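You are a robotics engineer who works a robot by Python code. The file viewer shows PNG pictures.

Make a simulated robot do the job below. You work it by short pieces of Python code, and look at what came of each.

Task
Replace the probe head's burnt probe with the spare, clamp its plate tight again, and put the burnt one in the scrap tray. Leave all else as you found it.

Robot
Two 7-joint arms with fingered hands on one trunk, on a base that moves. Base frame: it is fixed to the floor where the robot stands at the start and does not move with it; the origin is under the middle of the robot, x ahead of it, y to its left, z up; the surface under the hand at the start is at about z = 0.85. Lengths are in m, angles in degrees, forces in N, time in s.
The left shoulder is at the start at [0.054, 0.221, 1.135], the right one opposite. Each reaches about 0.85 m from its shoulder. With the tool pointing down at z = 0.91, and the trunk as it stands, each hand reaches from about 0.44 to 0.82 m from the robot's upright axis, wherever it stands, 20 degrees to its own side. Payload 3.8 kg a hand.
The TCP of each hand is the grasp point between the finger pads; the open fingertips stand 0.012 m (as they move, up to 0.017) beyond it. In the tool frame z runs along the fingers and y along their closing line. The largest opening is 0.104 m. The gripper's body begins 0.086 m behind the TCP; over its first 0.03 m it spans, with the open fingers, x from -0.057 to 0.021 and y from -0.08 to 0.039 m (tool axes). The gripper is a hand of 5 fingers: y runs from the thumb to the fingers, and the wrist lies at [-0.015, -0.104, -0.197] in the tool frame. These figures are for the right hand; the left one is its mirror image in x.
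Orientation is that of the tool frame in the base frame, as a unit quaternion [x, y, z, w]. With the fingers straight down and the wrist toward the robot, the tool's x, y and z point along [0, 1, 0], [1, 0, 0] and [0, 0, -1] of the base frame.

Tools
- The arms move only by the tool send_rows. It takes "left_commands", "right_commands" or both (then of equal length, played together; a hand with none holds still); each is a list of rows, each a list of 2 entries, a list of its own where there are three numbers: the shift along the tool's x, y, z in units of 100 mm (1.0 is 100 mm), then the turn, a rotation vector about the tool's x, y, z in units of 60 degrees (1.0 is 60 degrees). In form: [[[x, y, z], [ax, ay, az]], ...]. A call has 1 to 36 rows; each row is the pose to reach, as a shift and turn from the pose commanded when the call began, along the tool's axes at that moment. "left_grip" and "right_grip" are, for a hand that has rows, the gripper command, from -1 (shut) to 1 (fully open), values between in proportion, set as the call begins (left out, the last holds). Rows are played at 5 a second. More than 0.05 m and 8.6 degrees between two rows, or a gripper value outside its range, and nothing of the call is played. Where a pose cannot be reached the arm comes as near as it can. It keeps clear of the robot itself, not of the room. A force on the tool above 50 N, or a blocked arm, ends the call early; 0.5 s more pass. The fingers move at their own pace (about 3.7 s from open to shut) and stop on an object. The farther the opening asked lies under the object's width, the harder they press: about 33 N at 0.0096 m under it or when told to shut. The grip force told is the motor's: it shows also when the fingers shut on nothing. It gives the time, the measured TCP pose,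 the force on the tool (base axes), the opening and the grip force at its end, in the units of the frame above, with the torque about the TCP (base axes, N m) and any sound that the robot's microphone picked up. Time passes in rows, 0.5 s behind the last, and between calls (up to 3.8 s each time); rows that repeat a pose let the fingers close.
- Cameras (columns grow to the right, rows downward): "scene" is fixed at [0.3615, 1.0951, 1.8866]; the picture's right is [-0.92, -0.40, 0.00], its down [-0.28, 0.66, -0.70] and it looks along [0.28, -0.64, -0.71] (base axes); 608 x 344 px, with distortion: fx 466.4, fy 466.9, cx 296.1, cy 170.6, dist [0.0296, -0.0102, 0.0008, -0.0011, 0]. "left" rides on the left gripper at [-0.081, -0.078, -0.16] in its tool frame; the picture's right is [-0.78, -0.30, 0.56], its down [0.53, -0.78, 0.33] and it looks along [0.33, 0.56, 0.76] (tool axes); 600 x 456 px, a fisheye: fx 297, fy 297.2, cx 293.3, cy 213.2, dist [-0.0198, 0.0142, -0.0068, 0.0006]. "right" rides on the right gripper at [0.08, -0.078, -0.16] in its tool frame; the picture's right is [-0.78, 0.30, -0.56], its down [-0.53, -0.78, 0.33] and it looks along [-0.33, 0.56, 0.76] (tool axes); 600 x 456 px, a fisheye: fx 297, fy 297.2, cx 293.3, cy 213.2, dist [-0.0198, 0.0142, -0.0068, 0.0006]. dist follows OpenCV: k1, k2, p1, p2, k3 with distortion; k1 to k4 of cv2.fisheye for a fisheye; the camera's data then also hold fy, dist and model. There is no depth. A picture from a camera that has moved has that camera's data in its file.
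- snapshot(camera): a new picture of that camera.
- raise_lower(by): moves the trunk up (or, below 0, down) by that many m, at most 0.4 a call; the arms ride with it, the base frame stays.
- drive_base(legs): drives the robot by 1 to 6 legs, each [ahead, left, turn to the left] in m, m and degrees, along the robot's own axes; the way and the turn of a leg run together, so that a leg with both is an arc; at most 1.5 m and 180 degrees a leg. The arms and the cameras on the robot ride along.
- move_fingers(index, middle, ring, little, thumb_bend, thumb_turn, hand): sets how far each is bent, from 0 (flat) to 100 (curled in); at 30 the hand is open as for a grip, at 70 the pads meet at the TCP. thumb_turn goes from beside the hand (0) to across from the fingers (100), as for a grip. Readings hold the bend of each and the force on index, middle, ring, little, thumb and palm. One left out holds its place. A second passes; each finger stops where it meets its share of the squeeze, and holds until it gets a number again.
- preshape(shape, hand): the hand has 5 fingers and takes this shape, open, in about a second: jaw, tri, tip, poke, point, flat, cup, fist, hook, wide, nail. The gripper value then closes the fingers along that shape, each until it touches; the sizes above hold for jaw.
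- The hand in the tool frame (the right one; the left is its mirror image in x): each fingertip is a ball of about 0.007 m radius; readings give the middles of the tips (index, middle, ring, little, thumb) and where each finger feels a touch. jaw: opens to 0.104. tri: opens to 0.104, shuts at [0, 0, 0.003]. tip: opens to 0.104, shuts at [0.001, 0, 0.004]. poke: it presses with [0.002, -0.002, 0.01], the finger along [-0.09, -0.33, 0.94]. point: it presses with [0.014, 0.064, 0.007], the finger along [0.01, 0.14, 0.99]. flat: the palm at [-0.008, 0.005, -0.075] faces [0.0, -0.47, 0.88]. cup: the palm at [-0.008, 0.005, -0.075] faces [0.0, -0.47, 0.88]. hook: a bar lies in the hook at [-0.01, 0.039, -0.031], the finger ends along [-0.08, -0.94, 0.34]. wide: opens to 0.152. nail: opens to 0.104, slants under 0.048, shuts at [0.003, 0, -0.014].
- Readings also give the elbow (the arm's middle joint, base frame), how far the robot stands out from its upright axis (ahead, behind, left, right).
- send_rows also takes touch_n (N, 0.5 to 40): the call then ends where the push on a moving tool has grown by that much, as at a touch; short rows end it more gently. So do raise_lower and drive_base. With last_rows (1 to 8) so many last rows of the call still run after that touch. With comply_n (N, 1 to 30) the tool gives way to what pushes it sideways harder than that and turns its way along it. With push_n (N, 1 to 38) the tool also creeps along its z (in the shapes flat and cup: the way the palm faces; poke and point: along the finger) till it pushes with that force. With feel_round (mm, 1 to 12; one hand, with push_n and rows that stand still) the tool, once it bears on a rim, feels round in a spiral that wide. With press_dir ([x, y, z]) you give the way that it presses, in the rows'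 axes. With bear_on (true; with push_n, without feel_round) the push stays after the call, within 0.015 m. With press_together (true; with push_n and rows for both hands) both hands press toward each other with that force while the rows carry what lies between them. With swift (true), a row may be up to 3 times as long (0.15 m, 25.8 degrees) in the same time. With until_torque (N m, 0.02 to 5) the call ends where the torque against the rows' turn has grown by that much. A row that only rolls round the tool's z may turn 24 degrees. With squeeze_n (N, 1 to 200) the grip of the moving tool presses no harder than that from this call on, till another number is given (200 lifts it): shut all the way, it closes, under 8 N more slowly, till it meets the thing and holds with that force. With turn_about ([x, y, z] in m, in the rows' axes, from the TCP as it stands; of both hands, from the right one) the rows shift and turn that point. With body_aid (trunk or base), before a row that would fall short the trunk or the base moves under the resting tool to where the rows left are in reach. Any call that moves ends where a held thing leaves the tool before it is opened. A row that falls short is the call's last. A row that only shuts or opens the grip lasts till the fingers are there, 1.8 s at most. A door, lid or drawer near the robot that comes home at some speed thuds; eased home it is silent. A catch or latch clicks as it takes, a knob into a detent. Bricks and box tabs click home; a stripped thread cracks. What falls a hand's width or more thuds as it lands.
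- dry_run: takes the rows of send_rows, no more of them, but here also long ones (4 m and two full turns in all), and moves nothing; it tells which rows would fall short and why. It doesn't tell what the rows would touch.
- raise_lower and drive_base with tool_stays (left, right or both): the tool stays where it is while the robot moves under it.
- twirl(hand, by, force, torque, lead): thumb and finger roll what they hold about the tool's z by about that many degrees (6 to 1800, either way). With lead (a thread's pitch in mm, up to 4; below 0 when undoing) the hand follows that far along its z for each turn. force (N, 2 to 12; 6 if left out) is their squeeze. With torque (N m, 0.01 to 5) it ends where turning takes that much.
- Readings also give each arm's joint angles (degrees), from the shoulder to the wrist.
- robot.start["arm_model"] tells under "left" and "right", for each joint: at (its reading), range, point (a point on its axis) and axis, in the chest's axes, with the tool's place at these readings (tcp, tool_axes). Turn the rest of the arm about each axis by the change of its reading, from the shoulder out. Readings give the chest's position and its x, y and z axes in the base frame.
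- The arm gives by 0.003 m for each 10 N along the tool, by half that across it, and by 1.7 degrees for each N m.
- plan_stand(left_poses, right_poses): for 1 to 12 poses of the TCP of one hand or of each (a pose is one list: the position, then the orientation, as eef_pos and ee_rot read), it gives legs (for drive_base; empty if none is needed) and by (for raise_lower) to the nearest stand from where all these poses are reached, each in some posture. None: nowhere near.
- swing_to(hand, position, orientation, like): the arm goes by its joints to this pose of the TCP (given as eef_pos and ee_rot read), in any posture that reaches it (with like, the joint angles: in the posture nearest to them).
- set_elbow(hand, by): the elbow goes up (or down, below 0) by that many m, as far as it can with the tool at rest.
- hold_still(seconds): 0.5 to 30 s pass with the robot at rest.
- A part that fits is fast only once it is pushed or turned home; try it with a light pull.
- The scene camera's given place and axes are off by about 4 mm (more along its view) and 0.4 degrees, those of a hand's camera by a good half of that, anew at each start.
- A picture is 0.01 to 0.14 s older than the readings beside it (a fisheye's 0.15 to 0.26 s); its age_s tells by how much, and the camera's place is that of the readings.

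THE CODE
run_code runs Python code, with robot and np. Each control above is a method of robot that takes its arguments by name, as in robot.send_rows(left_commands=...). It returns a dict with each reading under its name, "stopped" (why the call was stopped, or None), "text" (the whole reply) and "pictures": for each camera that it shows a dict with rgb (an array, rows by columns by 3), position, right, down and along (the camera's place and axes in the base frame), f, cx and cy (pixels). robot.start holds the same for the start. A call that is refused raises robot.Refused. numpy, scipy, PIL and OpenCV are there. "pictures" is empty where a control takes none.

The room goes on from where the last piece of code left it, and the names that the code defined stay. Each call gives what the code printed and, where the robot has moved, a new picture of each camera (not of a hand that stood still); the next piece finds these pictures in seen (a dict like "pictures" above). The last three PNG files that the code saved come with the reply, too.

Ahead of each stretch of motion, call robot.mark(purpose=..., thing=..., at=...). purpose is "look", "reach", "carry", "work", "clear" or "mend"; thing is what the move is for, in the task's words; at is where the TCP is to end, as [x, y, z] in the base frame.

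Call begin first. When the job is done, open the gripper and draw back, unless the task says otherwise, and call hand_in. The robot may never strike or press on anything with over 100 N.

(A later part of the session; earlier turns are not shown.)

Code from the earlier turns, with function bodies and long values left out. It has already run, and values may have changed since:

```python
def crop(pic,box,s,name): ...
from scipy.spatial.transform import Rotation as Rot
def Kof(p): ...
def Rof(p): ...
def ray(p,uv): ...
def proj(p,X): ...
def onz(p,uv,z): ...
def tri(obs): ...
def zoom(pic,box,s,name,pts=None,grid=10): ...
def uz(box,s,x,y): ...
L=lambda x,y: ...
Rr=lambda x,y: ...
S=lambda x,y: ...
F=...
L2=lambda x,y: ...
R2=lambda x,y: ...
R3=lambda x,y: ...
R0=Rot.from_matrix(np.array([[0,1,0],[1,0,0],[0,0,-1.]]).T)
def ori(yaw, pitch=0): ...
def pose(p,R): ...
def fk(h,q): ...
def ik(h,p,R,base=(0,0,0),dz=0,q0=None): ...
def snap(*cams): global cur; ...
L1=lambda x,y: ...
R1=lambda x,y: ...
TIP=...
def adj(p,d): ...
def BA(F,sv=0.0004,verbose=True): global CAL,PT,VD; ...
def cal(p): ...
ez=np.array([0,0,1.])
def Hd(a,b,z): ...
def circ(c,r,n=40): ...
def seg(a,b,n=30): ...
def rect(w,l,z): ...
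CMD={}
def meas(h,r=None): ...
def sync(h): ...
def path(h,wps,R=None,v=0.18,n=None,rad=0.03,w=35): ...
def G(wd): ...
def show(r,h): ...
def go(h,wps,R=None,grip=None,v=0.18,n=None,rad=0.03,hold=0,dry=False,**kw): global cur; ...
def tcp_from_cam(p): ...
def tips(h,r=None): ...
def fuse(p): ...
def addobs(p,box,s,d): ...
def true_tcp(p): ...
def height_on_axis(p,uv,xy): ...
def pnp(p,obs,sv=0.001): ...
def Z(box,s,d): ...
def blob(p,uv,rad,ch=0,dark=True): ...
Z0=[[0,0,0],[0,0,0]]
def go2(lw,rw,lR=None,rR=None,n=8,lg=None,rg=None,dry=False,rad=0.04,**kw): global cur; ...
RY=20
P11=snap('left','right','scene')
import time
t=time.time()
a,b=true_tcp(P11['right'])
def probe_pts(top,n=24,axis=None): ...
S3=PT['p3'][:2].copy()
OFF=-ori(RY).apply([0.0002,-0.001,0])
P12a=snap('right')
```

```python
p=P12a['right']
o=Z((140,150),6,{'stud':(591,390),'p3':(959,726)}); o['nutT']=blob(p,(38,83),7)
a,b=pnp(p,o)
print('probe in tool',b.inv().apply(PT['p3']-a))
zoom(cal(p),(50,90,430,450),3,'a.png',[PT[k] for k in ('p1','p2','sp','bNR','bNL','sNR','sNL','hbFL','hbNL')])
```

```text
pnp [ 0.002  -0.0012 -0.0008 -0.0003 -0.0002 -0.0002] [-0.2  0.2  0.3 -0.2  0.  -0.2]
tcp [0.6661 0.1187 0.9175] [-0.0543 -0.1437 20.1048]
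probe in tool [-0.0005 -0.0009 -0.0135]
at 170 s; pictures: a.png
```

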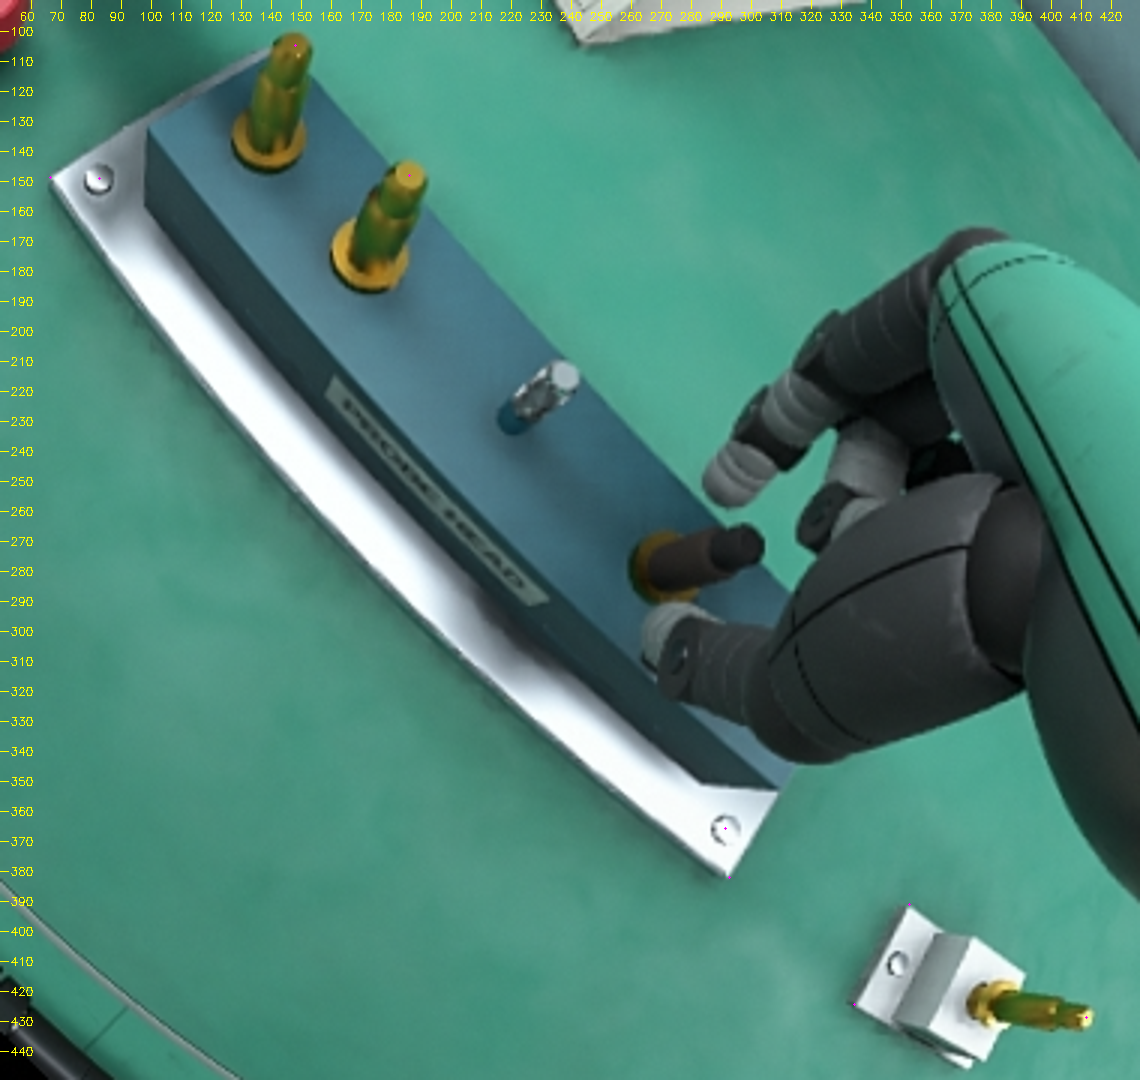

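```python
CMD['right']=(a,CMD['right'][1]); PRG=CMD['right']
cur=robot.send_rows(right_commands=[Z0],right_grip=-1,squeeze_n=12); show(cur,'right')
P12=snap('right'); fuse(P12['right'])
print(cur['left_grip_force'])
if cur['right_finger forces'][0]>6 and np.linalg.norm(cur['right_contact_force'])<5:
    robot.mark(purpose='work',thing="the burnt probe",at=[0.666,0.118,0.97])
    go('right',[a+[0,0,0.05]],n=10,touch_n=12)
P13=snap('right','left','scene'); fuse(P13['right']); fuse(P13['left'])
zoom(P12['right'],(200,190,340,330),7,'a.png')
zoom(P13['right'],(190,190,340,330),7,'b.png')
zoom(P13['left'],(500,0,600,180),6,'c.png')
```

```text
t 171.4 stopped None
  right eef_pos [0.6647, 0.1192, 0.9156]
  right ee_rot [0.573, 0.819, 0.0, 0.001]
  right contact_force [-0.9, -0.3, 0.5]
  right ft_torque [0.0, 0.0, 0.0]
  right width 0.0078
  right grip_force 11.6
  right finger forces [10.6, 0.1, 0.0, 0.0, 11.7, 0.0]
  right fingertips [[0.0012, 0.0115, 0.0039], [-0.0091, -0.0039, -0.0537], [-0.0239, -0.0068, -0.0614], [-0.0357, -0.0084, -0.0668], [-0.0005, -0.0101, 0.0032]]
  right joint angles [82.8, 14.8, -77.5, 99.2, -136.5, 82.0, -119.4]
  > left_touch: [[-0.0007, 0.0163, 0.0033], -, -, -, [-0.0005, -0.0178, 0.0018]]
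  > right_touch: [[0.0005, 0.0071, 0.0038], -, -, -, [-0.0014, -0.0049, 0.0031]]
  > right joints allow a turn about the tool's z of: [100.0, -40.0]
15.0
t 174.2 stopped None
  right eef_pos [0.6659, 0.1184, 0.9654]
  right ee_rot [0.573, 0.819, 0.0, 0.002]
  right contact_force [0.6, -0.2, -0.2]
  right ft_torque [-0.03, 0.02, -0.02]
  right width 0.0076
  right grip_force 12.4
  right finger forces [11.1, 0.1, 0.1, 0.1, 11.1, 0.0]
  right fingertips [[0.0012, 0.0115, 0.0039], [-0.0074, -0.0017, -0.0589], [-0.025, -0.0042, -0.0657], [-0.0372, -0.0054, -0.07], [-0.0005, -0.0101, 0.0032]]
  right joint angles [86.5, 13.6, -73.1, 99.1, -132.4, 86.7, -121.4]
  > left_touch: [[0.0004, 0.0153, 0.0042], -, -, -, [-0.0008, -0.0178, 0.0035]]
  > right_touch: [[0.0003, 0.007, 0.0042], -, -, -, [-0.0003, -0.0048, 0.0031]]
  > right joints allow a turn about the tool's z of: [100.0, -40.0]
  cmd [0.6661 0.1187 0.9675] err [-0.0002 -0.0003 -0.0021] [-0.1315 -0.1878  0.0441]
at 174 s; pictures: scene, right, a.png, b.png, c.png
```

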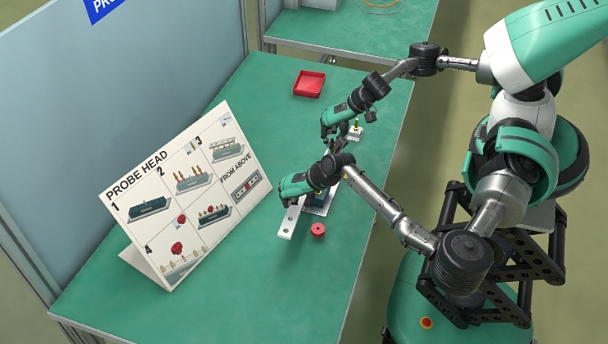

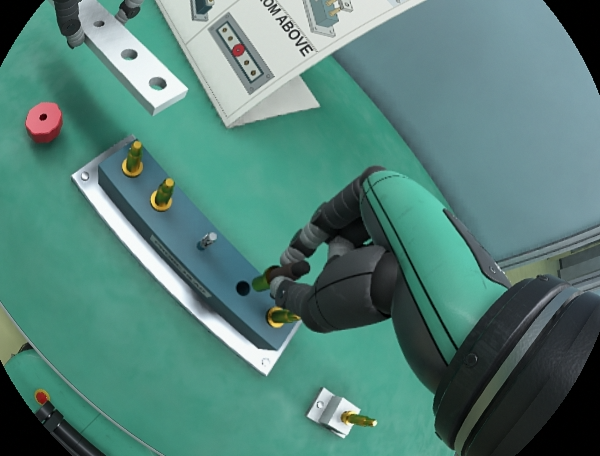

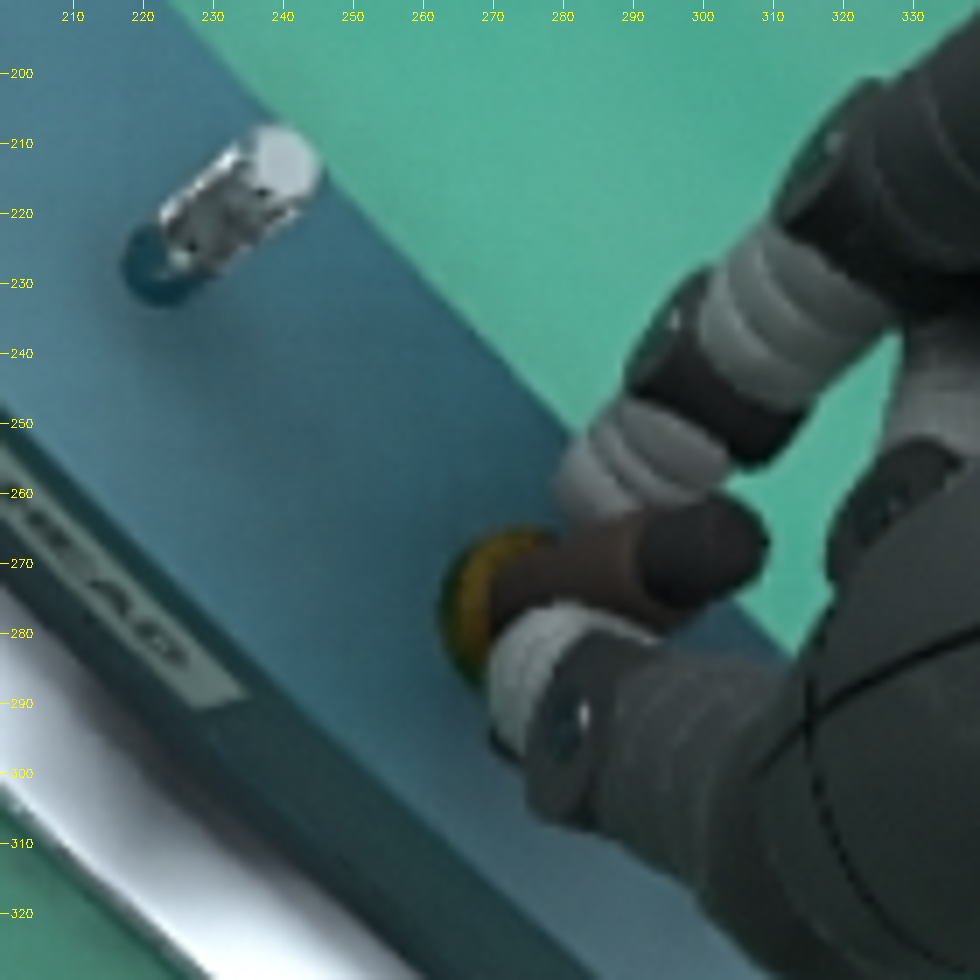

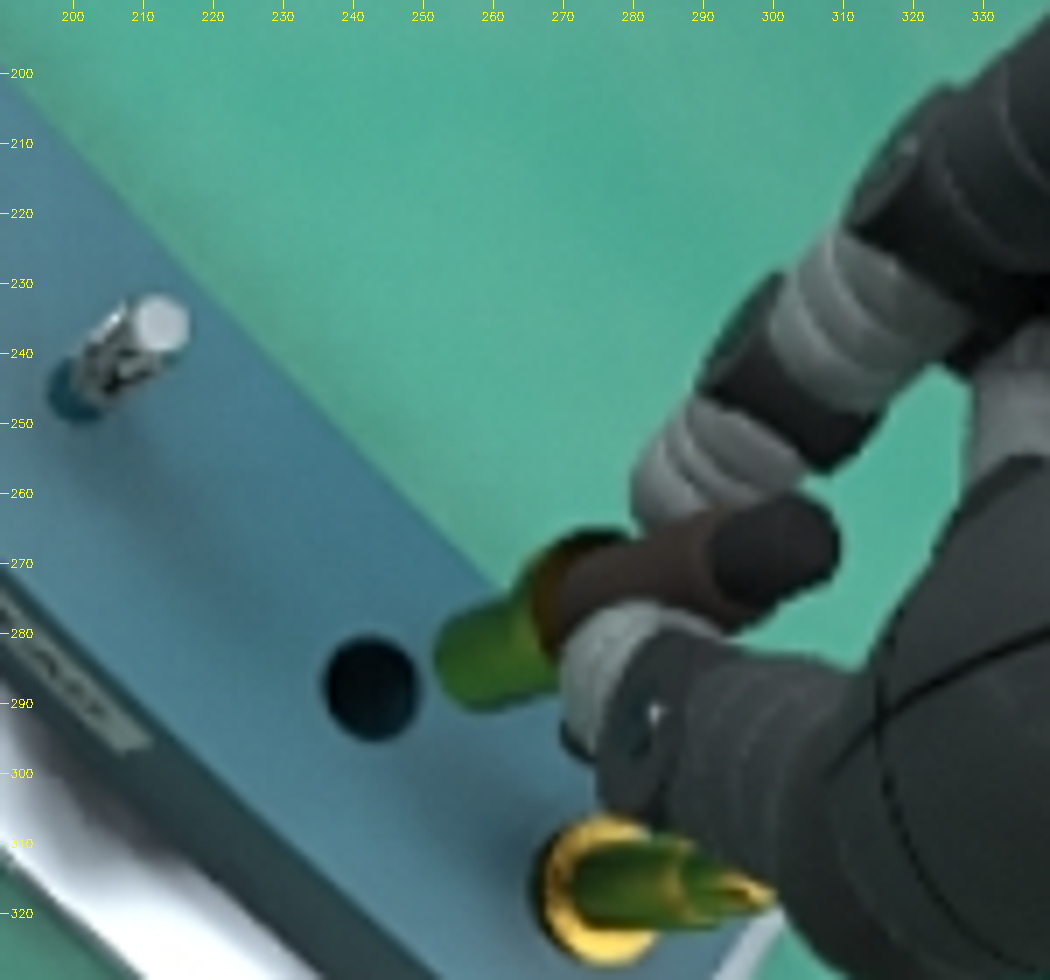

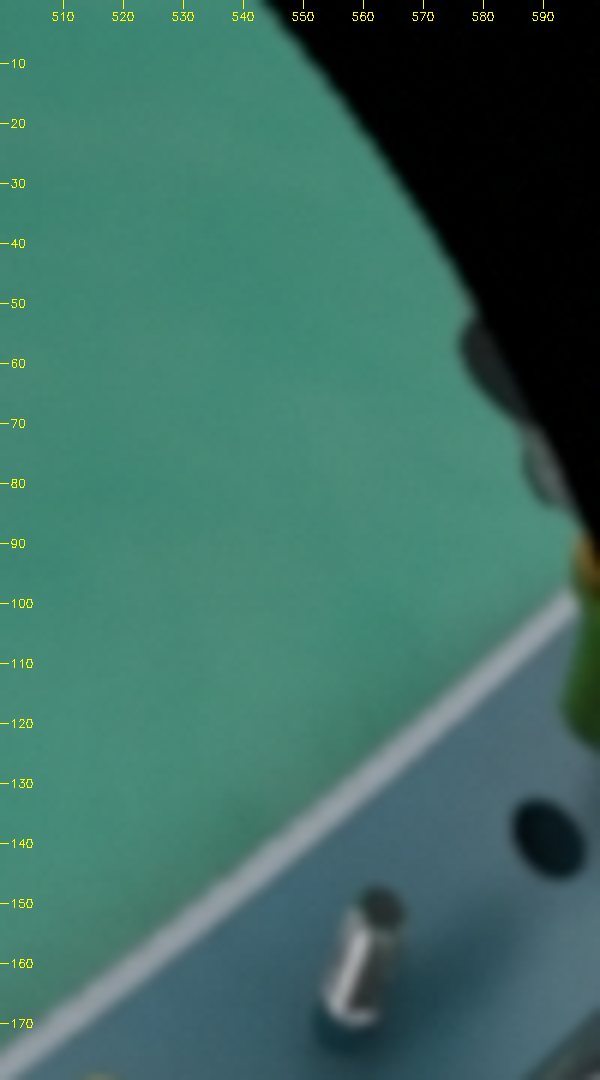

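```python
P13=snap('right','left'); fuse(P13['right']); fuse(P13['left'])
p=P13['right']
zoom(p,(20,90,400,450),3,'a.png')
print(blob(p,(243,288),11,ch=2),blob(P13['left'],(591,139),9,ch=2))
TC=(PT['tFR']+PT['tNL'])/2; print(TC)
go('right',[[0.70,0.04,0.995],[0.885,-0.26,0.97],[0.885,-0.262,0.91]],ori(-10),dry=True)
go('right',[[0.70,0.04,0.995],[0.875,-0.26,0.97],[0.875,-0.262,0.90]],ori(-15,20),dry=True)
```

```text
[243.3418 287.7407] [590.9465 139.4819]
[ 0.8916 -0.2632  0.8802]
every row is in reach
right fingertips at the last pose, as now bent (base frame): [[0.894, -0.264, 0.904], [0.88, -0.271, 0.967], [0.875, -0.287, 0.974], [0.872, -0.299, 0.978], [0.873, -0.262, 0.905]]
every row is in reach
right fingertips at the last pose, as now bent (base frame): [[0.885, -0.265, 0.898], [0.85, -0.265, 0.953], [0.841, -0.281, 0.959], [0.836, -0.291, 0.962], [0.865, -0.261, 0.892]]
at 174 s; pictures: scene, a.png
```

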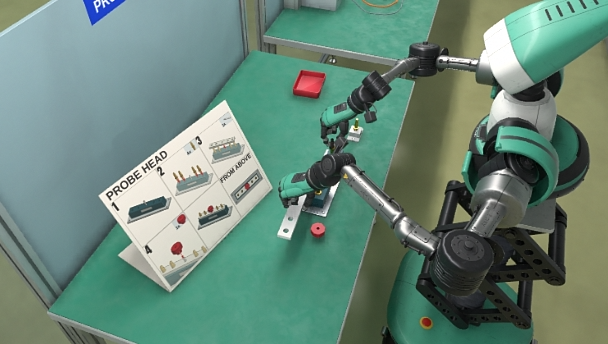

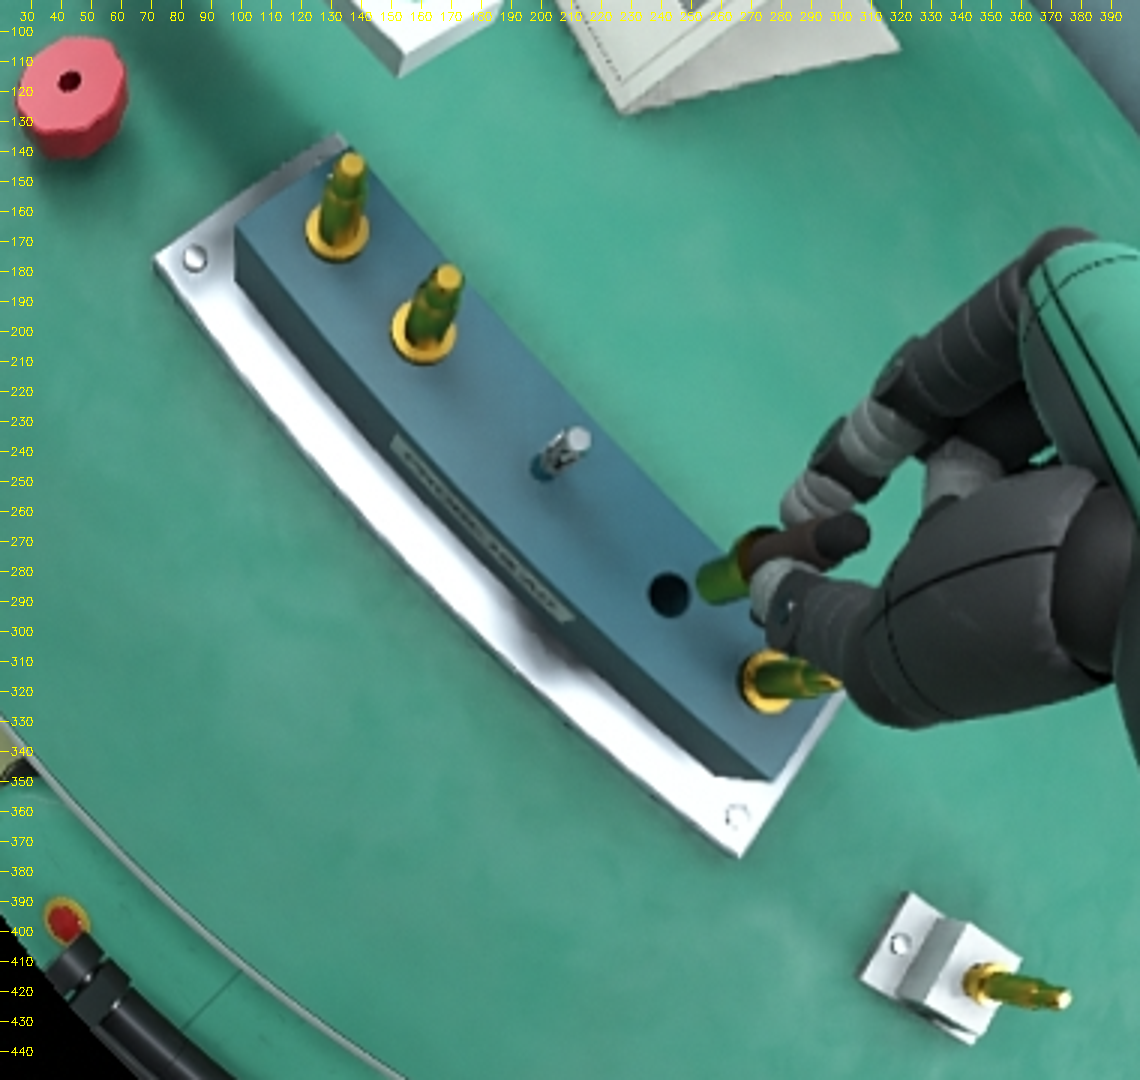

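```python
addobs(p,(20,90),3,{'p1':(351,164),'p2':(448,276),'nutT':(70,80),'bNL':(153,259),'sNL':(195,258),'bNR':(740,856),'sNR':(737,817),'sp':(1064,998),'hbFL':(909,891),'hbNL':(860,976)})
addobs(p,(190,190),7,{'stud':(160,323)})
F['sock']=[(p,np.array([243.2,287.9])),(P11['left'],np.array([590.9,139.4]))]
BA(F,sv=0.0008,verbose=False)
for k in ('p1','p2','stud','p3','sock','p4','sp','nutT'): print(k,PT[k])
a,b=true_tcp(p); print('tcp',a,np.degrees((b*ori(RY).inv()).as_rotvec()))
REF13=(a,b)
top=onz(cal(p),uz((190,190),7,800,535),0.9311+0.05); print('top',top)
pp=np.vstack([probe_pts(top),circ(top-[0,0,.06],.006,24),circ(PT['sock'],.0065,24)])
zoom(cal(p),(225,245,325,325),11,'a.png',pp)
```

```text
rms 0.7702992542366213
[[ 0.0025  0.0012 -0.0016  0.0036 -0.0042  0.0014]
 [-0.0002 -0.0031  0.0025 -0.0003  0.0024 -0.0039]
 [ 0.0015 -0.0007  0.0011  0.0008  0.0004 -0.0021]]
p1 [0.6559 0.2563 0.931 ]
p2 [0.6584 0.2178 0.9314]
stud [0.6619 0.1678 0.9242]
p3 [0.6654 0.118  0.9312]
sock [0.6657 0.1171 0.8928]
p4 [0.6679 0.0798 0.9316]
sp [ 0.6487 -0.0735  0.9174]
nutT [0.6139 0.3615 0.8773]
tcp [0.6658 0.1184 0.9647] [ 0.0355 -0.1178  0.0593]
top [0.6677 0.1184 0.9811]
at 174 s; pictures: a.png
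```

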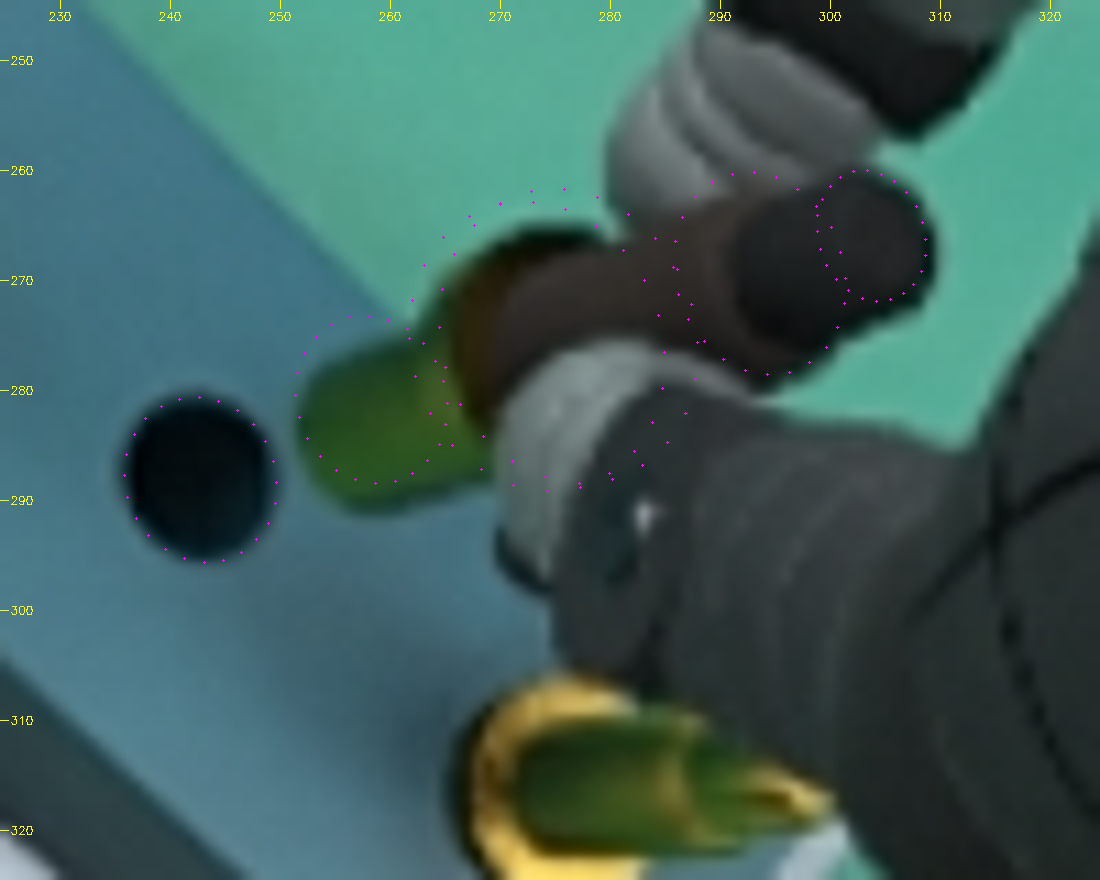

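```python
for roll in (-50,-35,35,50):
    R=Rot.from_euler('z',5,degrees=True)*Rot.from_euler('x',roll,degrees=True)*R0
    print(roll,R.apply([0,0,1]),ik('right',[0.888,-0.255,0.89],R,(0.16,0.02,0),q0=cur['right_joint angles']))
    go('right',[[0.666,0.118,1.01],[0.888,-0.255,0.99],[0.888,-0.255,0.89]],R,dry=True)
```

```text
-50 [ 0.0668 -0.7631 -0.6428] (array([ 102.,   20., -117.,   57., -137.,   67., -142.]), np.float64(0.0), 27, array([ 0.5 , -0.27,  1.14]))
every row is in reach
right fingertips at the last pose, as now bent (base frame): [[0.897, -0.258, 0.884], [0.881, -0.217, 0.932], [0.879, -0.222, 0.949], [0.879, -0.227, 0.961], [0.876, -0.259, 0.886]]
-35 [ 0.05   -0.5714 -0.8192] (array([ 104.,   26., -115.,   60., -126.,   59., -143.]), np.float64(0.0), 29, array([ 0.49, -0.3 ,  1.15]))
every row is in reach
right fingertips at the last pose, as now bent (base frame): [[0.897, -0.257, 0.884], [0.882, -0.229, 0.941], [0.881, -0.239, 0.956], [0.881, -0.247, 0.966], [0.876, -0.259, 0.885]]
35 [-0.05    0.5714 -0.8192] (array([  74.,   39.,  -53.,   50.,  -90.,   53., -172.]), np.float64(26.1), 0, array([ 0.44, -0.36,  1.05]))
right hand would fall short: row 12, 13, 14, 15, 16 (row 12: joint 7 at its end (1 is at the shoulder); short by 0.022 m and 1.0 degrees; another posture of the arm reaches the last pose; with body_aid the robot looks for a place from which the rows are in reach)
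right fingertips at the last pose, as now bent (base frame): [[0.897, -0.252, 0.885], [0.888, -0.297, 0.931], [0.887, -0.315, 0.927], [0.887, -0.327, 0.924], [0.876, -0.255, 0.885]]
50 [-0.0668  0.7631 -0.6428] (array([  66.,   35.,  -35.,   49.,  -90.,   57., -172.]), np.float64(40.5), 0, array([ 0.43, -0.36,  1.02]))
right hand would fall short: row 12, 13, 14, 15, 16 (row 12: joint 7 at its end (1 is at the shoulder); short by 0.039 m and 4.0 degrees; the last pose is in reach with the trunk moved by -0.15 m; with body_aid the robot looks for a place from which the rows are in reach)
right fingertips at the last pose, as now bent (base frame): [[0.897, -0.252, 0.886], [0.889, -0.307, 0.92], [0.888, -0.323, 0.911], [0.888, -0.334, 0.904], [0.876, -0.255, 0.886]]
at 174 s; pictures: scene
```

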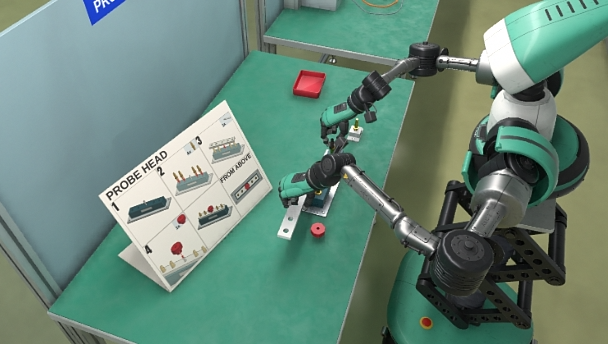

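```python
CMD['right']=REF13
RT=Rot.from_euler('z',8,degrees=True)*Rot.from_euler('x',-45,degrees=True)*R0
robot.mark(purpose='carry',thing="the burnt probe",at=[0.890,-0.262,0.888])
go('right',[REF13[0]+[0,0,0.026]],n=2)
go('right',[[0.70,0.06,1.0],[0.890,-0.262,0.985],[0.890,-0.262,0.902]],RT,rad=0.05,v=0.2)
```

```text
t 175.1 stopped None
  right eef_pos [0.6654, 0.1179, 0.9915]
  right ee_rot [0.573, 0.819, 0.0, 0.002]
  right contact_force [-0.3, 0.4, 0.0]
  right ft_torque [-0.04, 0.02, 0.01]
  right width 0.0076
  right grip_force 11.9
  right finger forces [11.1, 0.0, 0.0, 0.0, 11.1, 0.1]
  right fingertips [[0.0012, 0.0115, 0.0039], [-0.0074, -0.0017, -0.0589], [-0.025, -0.0042, -0.0657], [-0.0372, -0.0054, -0.07], [-0.0005, -0.0101, 0.0032]]
  right joint angles [89.0, 13.1, -71.3, 98.6, -129.9, 88.7, -122.1]
  > left_touch: [[0.0003, 0.0161, 0.0038], -, -, -, [-0.0014, -0.0183, 0.0027]]
  > right_touch: [[-0.0001, 0.0073, 0.0041], -, -, -, [-0.0009, -0.0049, 0.0036]]
  > right joints allow a turn about the tool's z of: [100.0, -40.0]
  cmd [0.6658 0.1184 0.9907] err [-0.0004 -0.0005  0.0008] [-0.167  -0.0701 -0.0154]
Traceback (most recent call last):
  File "code36", line 6, in <module>
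    go('right',[[0.70,0.06,1.0],[0.890,-0.262,0.985],[0.890,-0.262,0.902]],RT,rad=0.05,v=0.2)
    ~~^^^^^^^^^^^^^^^^^^^^^^^^^^^^^^^^^^^^^^^^^^^^^^^^^^^^^^^^^^^^^^^^^^^^^^^^^^^^^^^^^^^^^^^
  File "code11", line 34, in go
    cur=robot.send_rows(**a,**kw)
Refused: row 6 steps farther than a row can; nothing moved
at 175 s; pictures: scene, right
```

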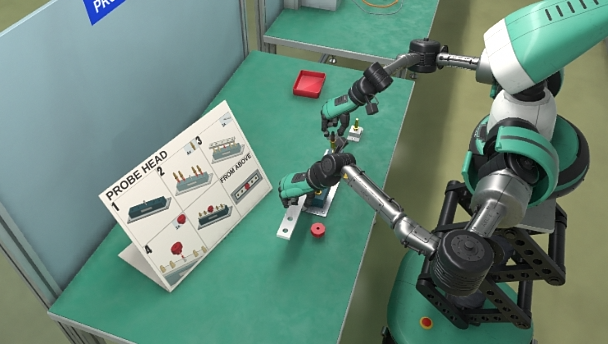

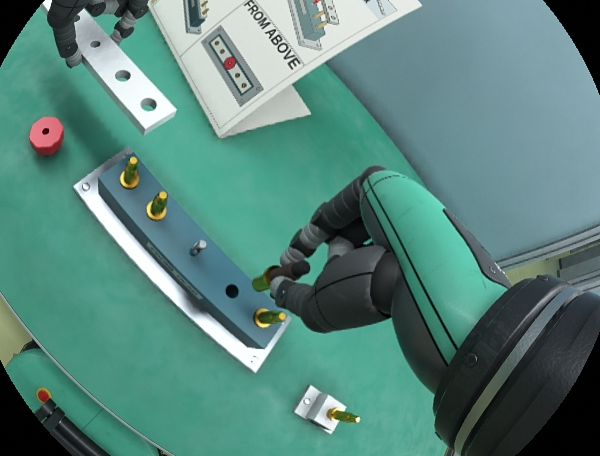

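```python
go('right',[[0.70,0.06,1.0],[0.890,-0.262,0.985],[0.890,-0.262,0.902]],RT,rad=0.05,v=0.18)
```

```text
t 178.6 stopped None
  right eef_pos [0.8884, -0.2632, 0.9021]
  right ee_rot [0.607, 0.696, -0.254, 0.288]
  right contact_force [-0.6, -0.2, 0.0]
  right ft_torque [0.02, -0.02, -0.02]
  right width 0.0079
  right grip_force 11.6
  right finger forces [11.6, 0.1, 0.0, 0.1, 11.5, 0.1]
  right fingertips [[0.0012, 0.0115, 0.0039], [-0.0074, -0.0017, -0.0589], [-0.025, -0.0042, -0.0657], [-0.0372, -0.0054, -0.07], [-0.0005, -0.0101, 0.0032]]
  right joint angles [98.0, 27.1, -103.9, 62.6, -141.8, 66.7, -149.1]
  > left_touch: [[-0.0002, 0.0155, 0.0042], -, -, -, [0.0013, -0.0178, 0.0033]]
  > right_touch: [[-0.0001, 0.0074, 0.0036], -, -, -, [0.0, -0.004, 0.0029]]
  > right joints allow a turn about the tool's z of: [60.0, -20.0]
  cmd [ 0.89  -0.262  0.902] err [-0.0016 -0.0012  0.0001] [-0.1852  0.202  -0.2785]
at 179 s; pictures: scene, right
```

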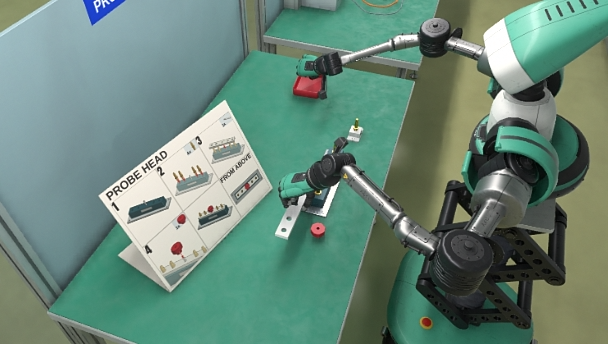

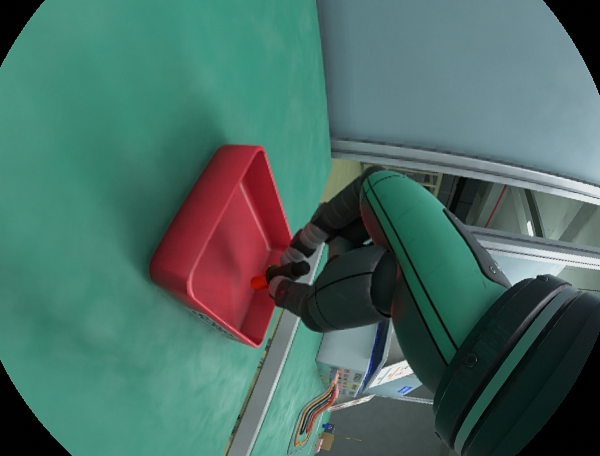

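```python
go('right',[[0.890,-0.262,0.885]],n=6,touch_n=1.5)
robot.mark(purpose='clear',thing="the burnt probe",at=[0.890,-0.262,0.888])
cur=robot.send_rows(right_commands=[Z0],right_grip=G(0.034)); show(cur,'right')
```

```text
t 180.1 stopped None
  right eef_pos [0.8878, -0.2621, 0.8858]
  right ee_rot [0.607, 0.697, -0.253, 0.287]
  right contact_force [-0.1, -0.1, 0.6]
  right ft_torque [-0.03, -0.02, 0.01]
  right width 0.0079
  right grip_force 12.1
  right finger forces [11.7, 0.0, 0.0, 0.1, 11.6, 0.0]
  right fingertips [[0.0012, 0.0115, 0.0039], [-0.0074, -0.0017, -0.0589], [-0.025, -0.0042, -0.0657], [-0.0372, -0.0054, -0.07], [-0.0005, -0.0101, 0.0032]]
  right joint angles [96.4, 26.3, -104.4, 61.2, -142.7, 65.5, -147.9]
  > left_touch: [[-0.0009, 0.017, 0.004], -, -, -, [-0.0002, -0.0183, 0.0033]]
  > right_touch: [[0.0003, 0.0074, 0.0032], -, -, -, [0.0, -0.0052, 0.0026]]
  > right joints allow a turn about the tool's z of: [60.0, -20.0]
  cmd [ 0.89  -0.262  0.885] err [-0.0022 -0.0001  0.0008] [-0.0071  0.2455 -0.2047]
t 181.9 stopped None
  right eef_pos [0.8881, -0.2626, 0.8858]
  right ee_rot [0.607, 0.697, -0.253, 0.287]
  right contact_force [0.7, 1.3, -0.3]
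  right ft_torque [-0.02, -0.01, 0.01]
  right width 0.0331
  right grip_force 0.1
  right finger forces [0.0, 0.1, 0.0, 0.0, 0.0, 0.0]
  right fingertips [[0.0, 0.0234, 0.0038], [-0.0084, -0.0042, -0.049], [-0.0254, -0.0067, -0.0564], [-0.0364, -0.0084, -0.062], [-0.0001, -0.0251, 0.0027]]
  right joint angles [96.4, 26.5, -104.4, 61.5, -142.7, 65.5, -147.8]
  > left_touch: [[-0.0001, 0.0157, 0.0041], -, -, -, [0.0001, -0.0178, 0.003]]
  > right joints allow a turn about the tool's z of: [60.0, -20.0]
at 182 s; pictures: scene, right
```

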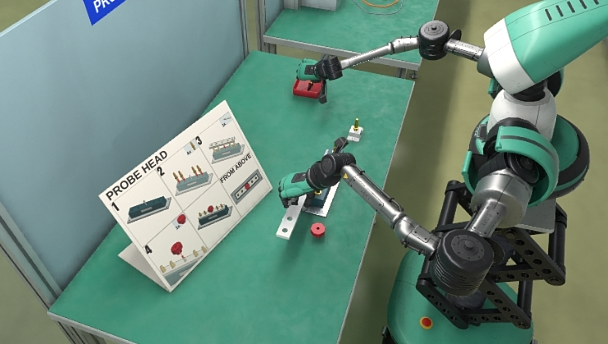

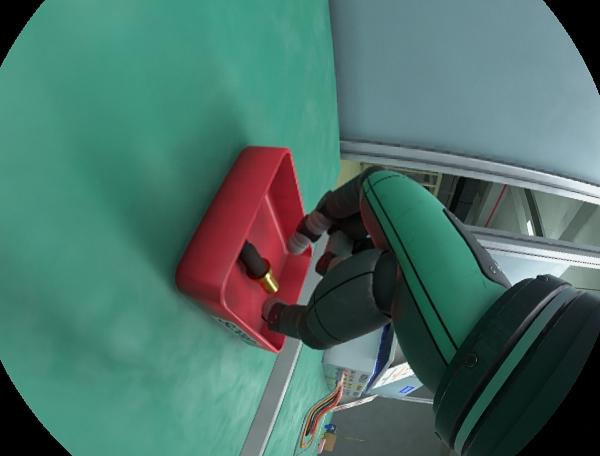

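```python
SP=PT['sp'][:2].copy()
OFF=-ori(RY).apply([0.0,0.0010,0])
CMD['right']=(np.array([0.8885,-0.2625,0.8855]),CMD['right'][1])
wp=[[0.885,-0.255,0.975],np.r_[SP+[0.02,-0.015],0.985],np.r_[SP,0.935]+OFF]
go('right',wp,ori(RY),dry=True)
robot.mark(purpose='reach',thing="the spare probe",at=[0.648,-0.074,0.9005])
go('right',wp,ori(RY),rad=0.05,grip=G(0.03))
```

```text
every row is in reach
right fingertips at the last pose, as now bent (base frame): [[0.671, -0.066, 0.932], [0.647, -0.083, 0.984], [0.65, -0.1, 0.992], [0.653, -0.111, 0.998], [0.624, -0.082, 0.933]]
t 184.7 stopped None
  right eef_pos [0.648, -0.0737, 0.9351]
  right ee_rot [0.576, 0.817, 0.0, 0.0]
  right contact_force [0.6, -0.4, 0.6]
  right ft_torque [-0.02, 0.01, 0.02]
  right width 0.0292
  right grip_force 0.1
  right finger forces [0.1, 0.0, 0.0, 0.1, 0.0, 0.0]
  right fingertips [[-0.0002, 0.0222, 0.0038], [-0.0084, -0.0042, -0.049], [-0.0255, -0.0067, -0.0552], [-0.036, -0.0079, -0.062], [-0.0002, -0.0226, 0.0035]]
  right joint angles [96.5, 53.8, -87.9, 123.2, -120.7, 68.0, -124.6]
  > left_touch: [[0.0001, 0.016, 0.0037], -, -, -, [0.0012, -0.0173, 0.0022]]
  > right joints allow a turn about the tool's z of: [320.0, -30.0]
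  cmd [ 0.6477 -0.0738  0.935 ] err [0.0003 0.0001 0.0001] [ 0.      0.     -0.3691]
at 185 s; pictures: scene, right
```

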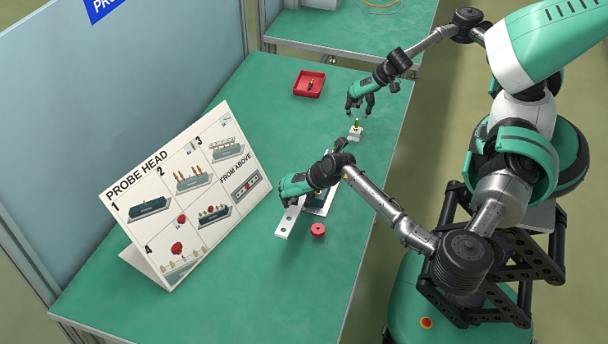

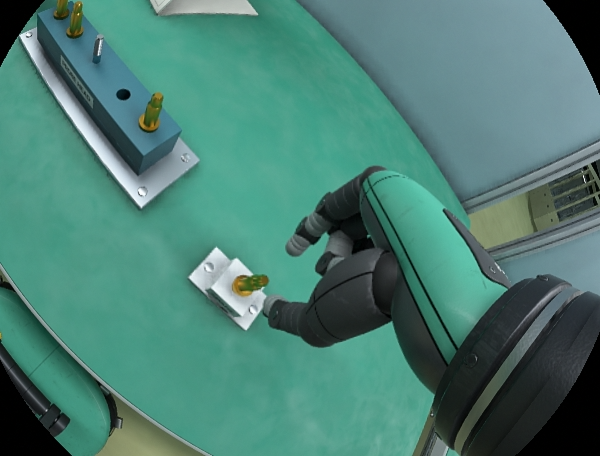

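```python
P14=snap('right'); p=P14['right']; fuse(p)
zoom(cal(p),(200,220,330,340),8,'a.png',np.vstack([probe_pts(PT['sp'])]+[PT[k] for k in ('hNL','hFL','hNR','hbNL','hbFL','hbNR')]))
zoom(cal(p),(10,30,190,220),5,'b.png',[PT[k] for k in ('p1','p2','stud','sock','p4','bNR','bFR','sNR')])
```

```text
at 185 s; pictures: a.png, b.png
```

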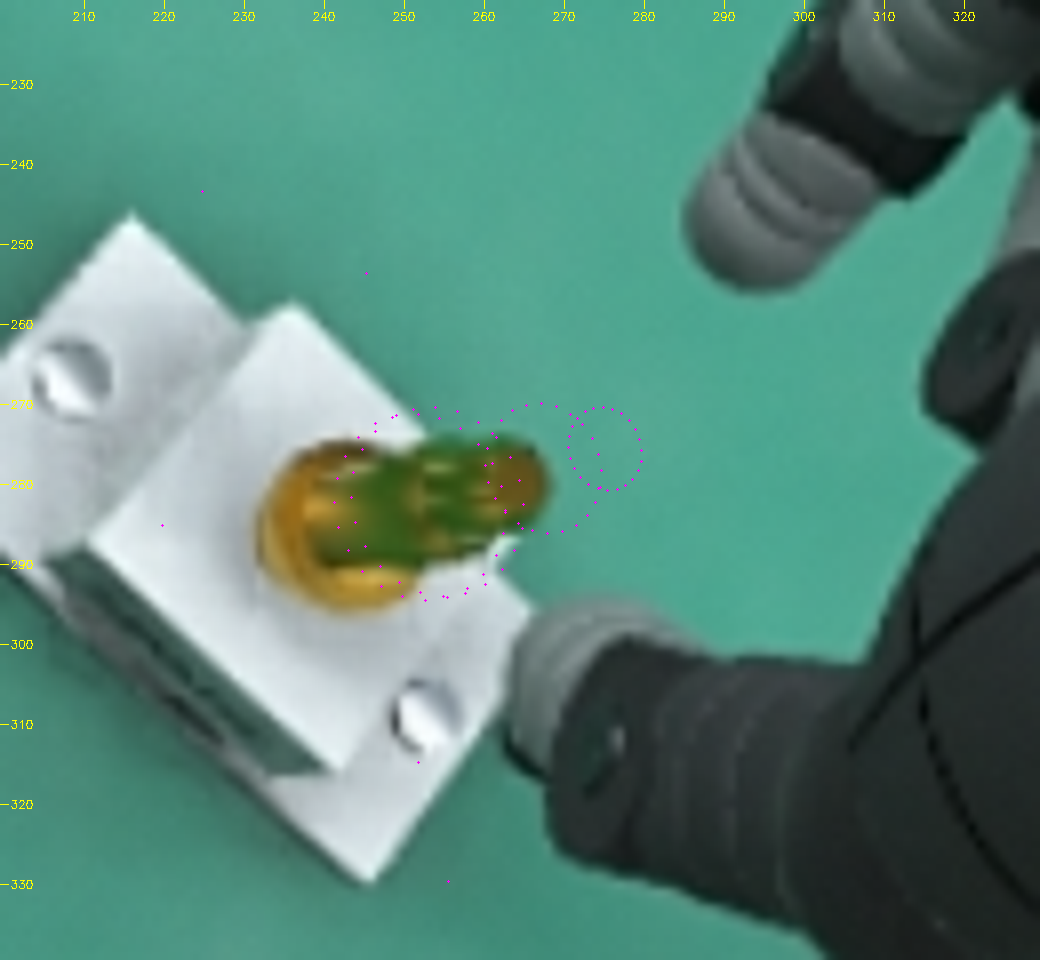

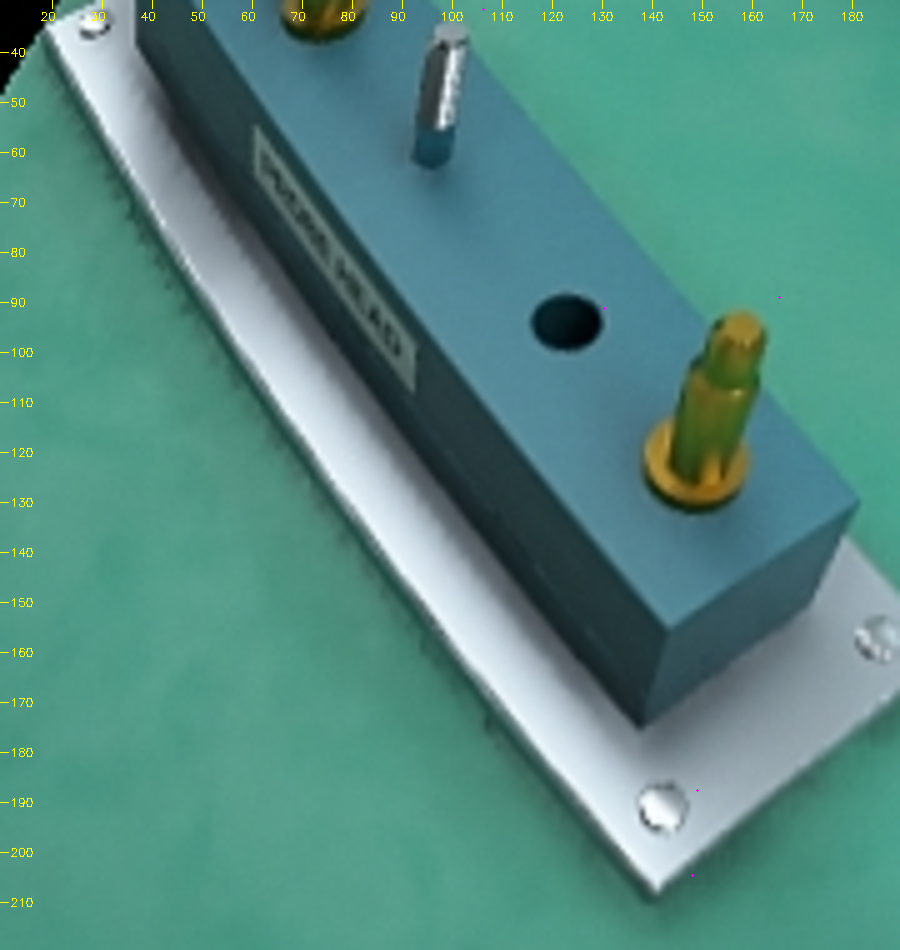

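```python
print(p['age_s'],tcp_from_cam(p)[0])
cur=robot.hold_still(seconds=0.5); print(cur['right_eef_pos'],cur['right_ee_rot'],cur['clock'])
P14=snap('right'); p=P14['right']; fuse(p); print(p['age_s'],tcp_from_cam(p)[0])
zoom(cal(p),(180,220,310,340),8,'a.png',np.vstack([probe_pts(PT['sp'])]+[PT[k] for k in ('hNL','hFL','hNR','hbNL','hbFL','hbNR')]))
zoom(cal(p),(10,20,220,220),5,'b.png',[PT[k] for k in ('p1','p2','stud','sock','p4','bNR','bFR','sNR')])
```

```text
0.256 [ 0.6475 -0.0736  0.9344]
[0.6482, -0.0738, 0.9354] [0.576, 0.817, 0.0, 0.0] 185.2
0.231 [ 0.6477 -0.0737  0.9347]
at 185 s; pictures: scene, a.png, b.png
```

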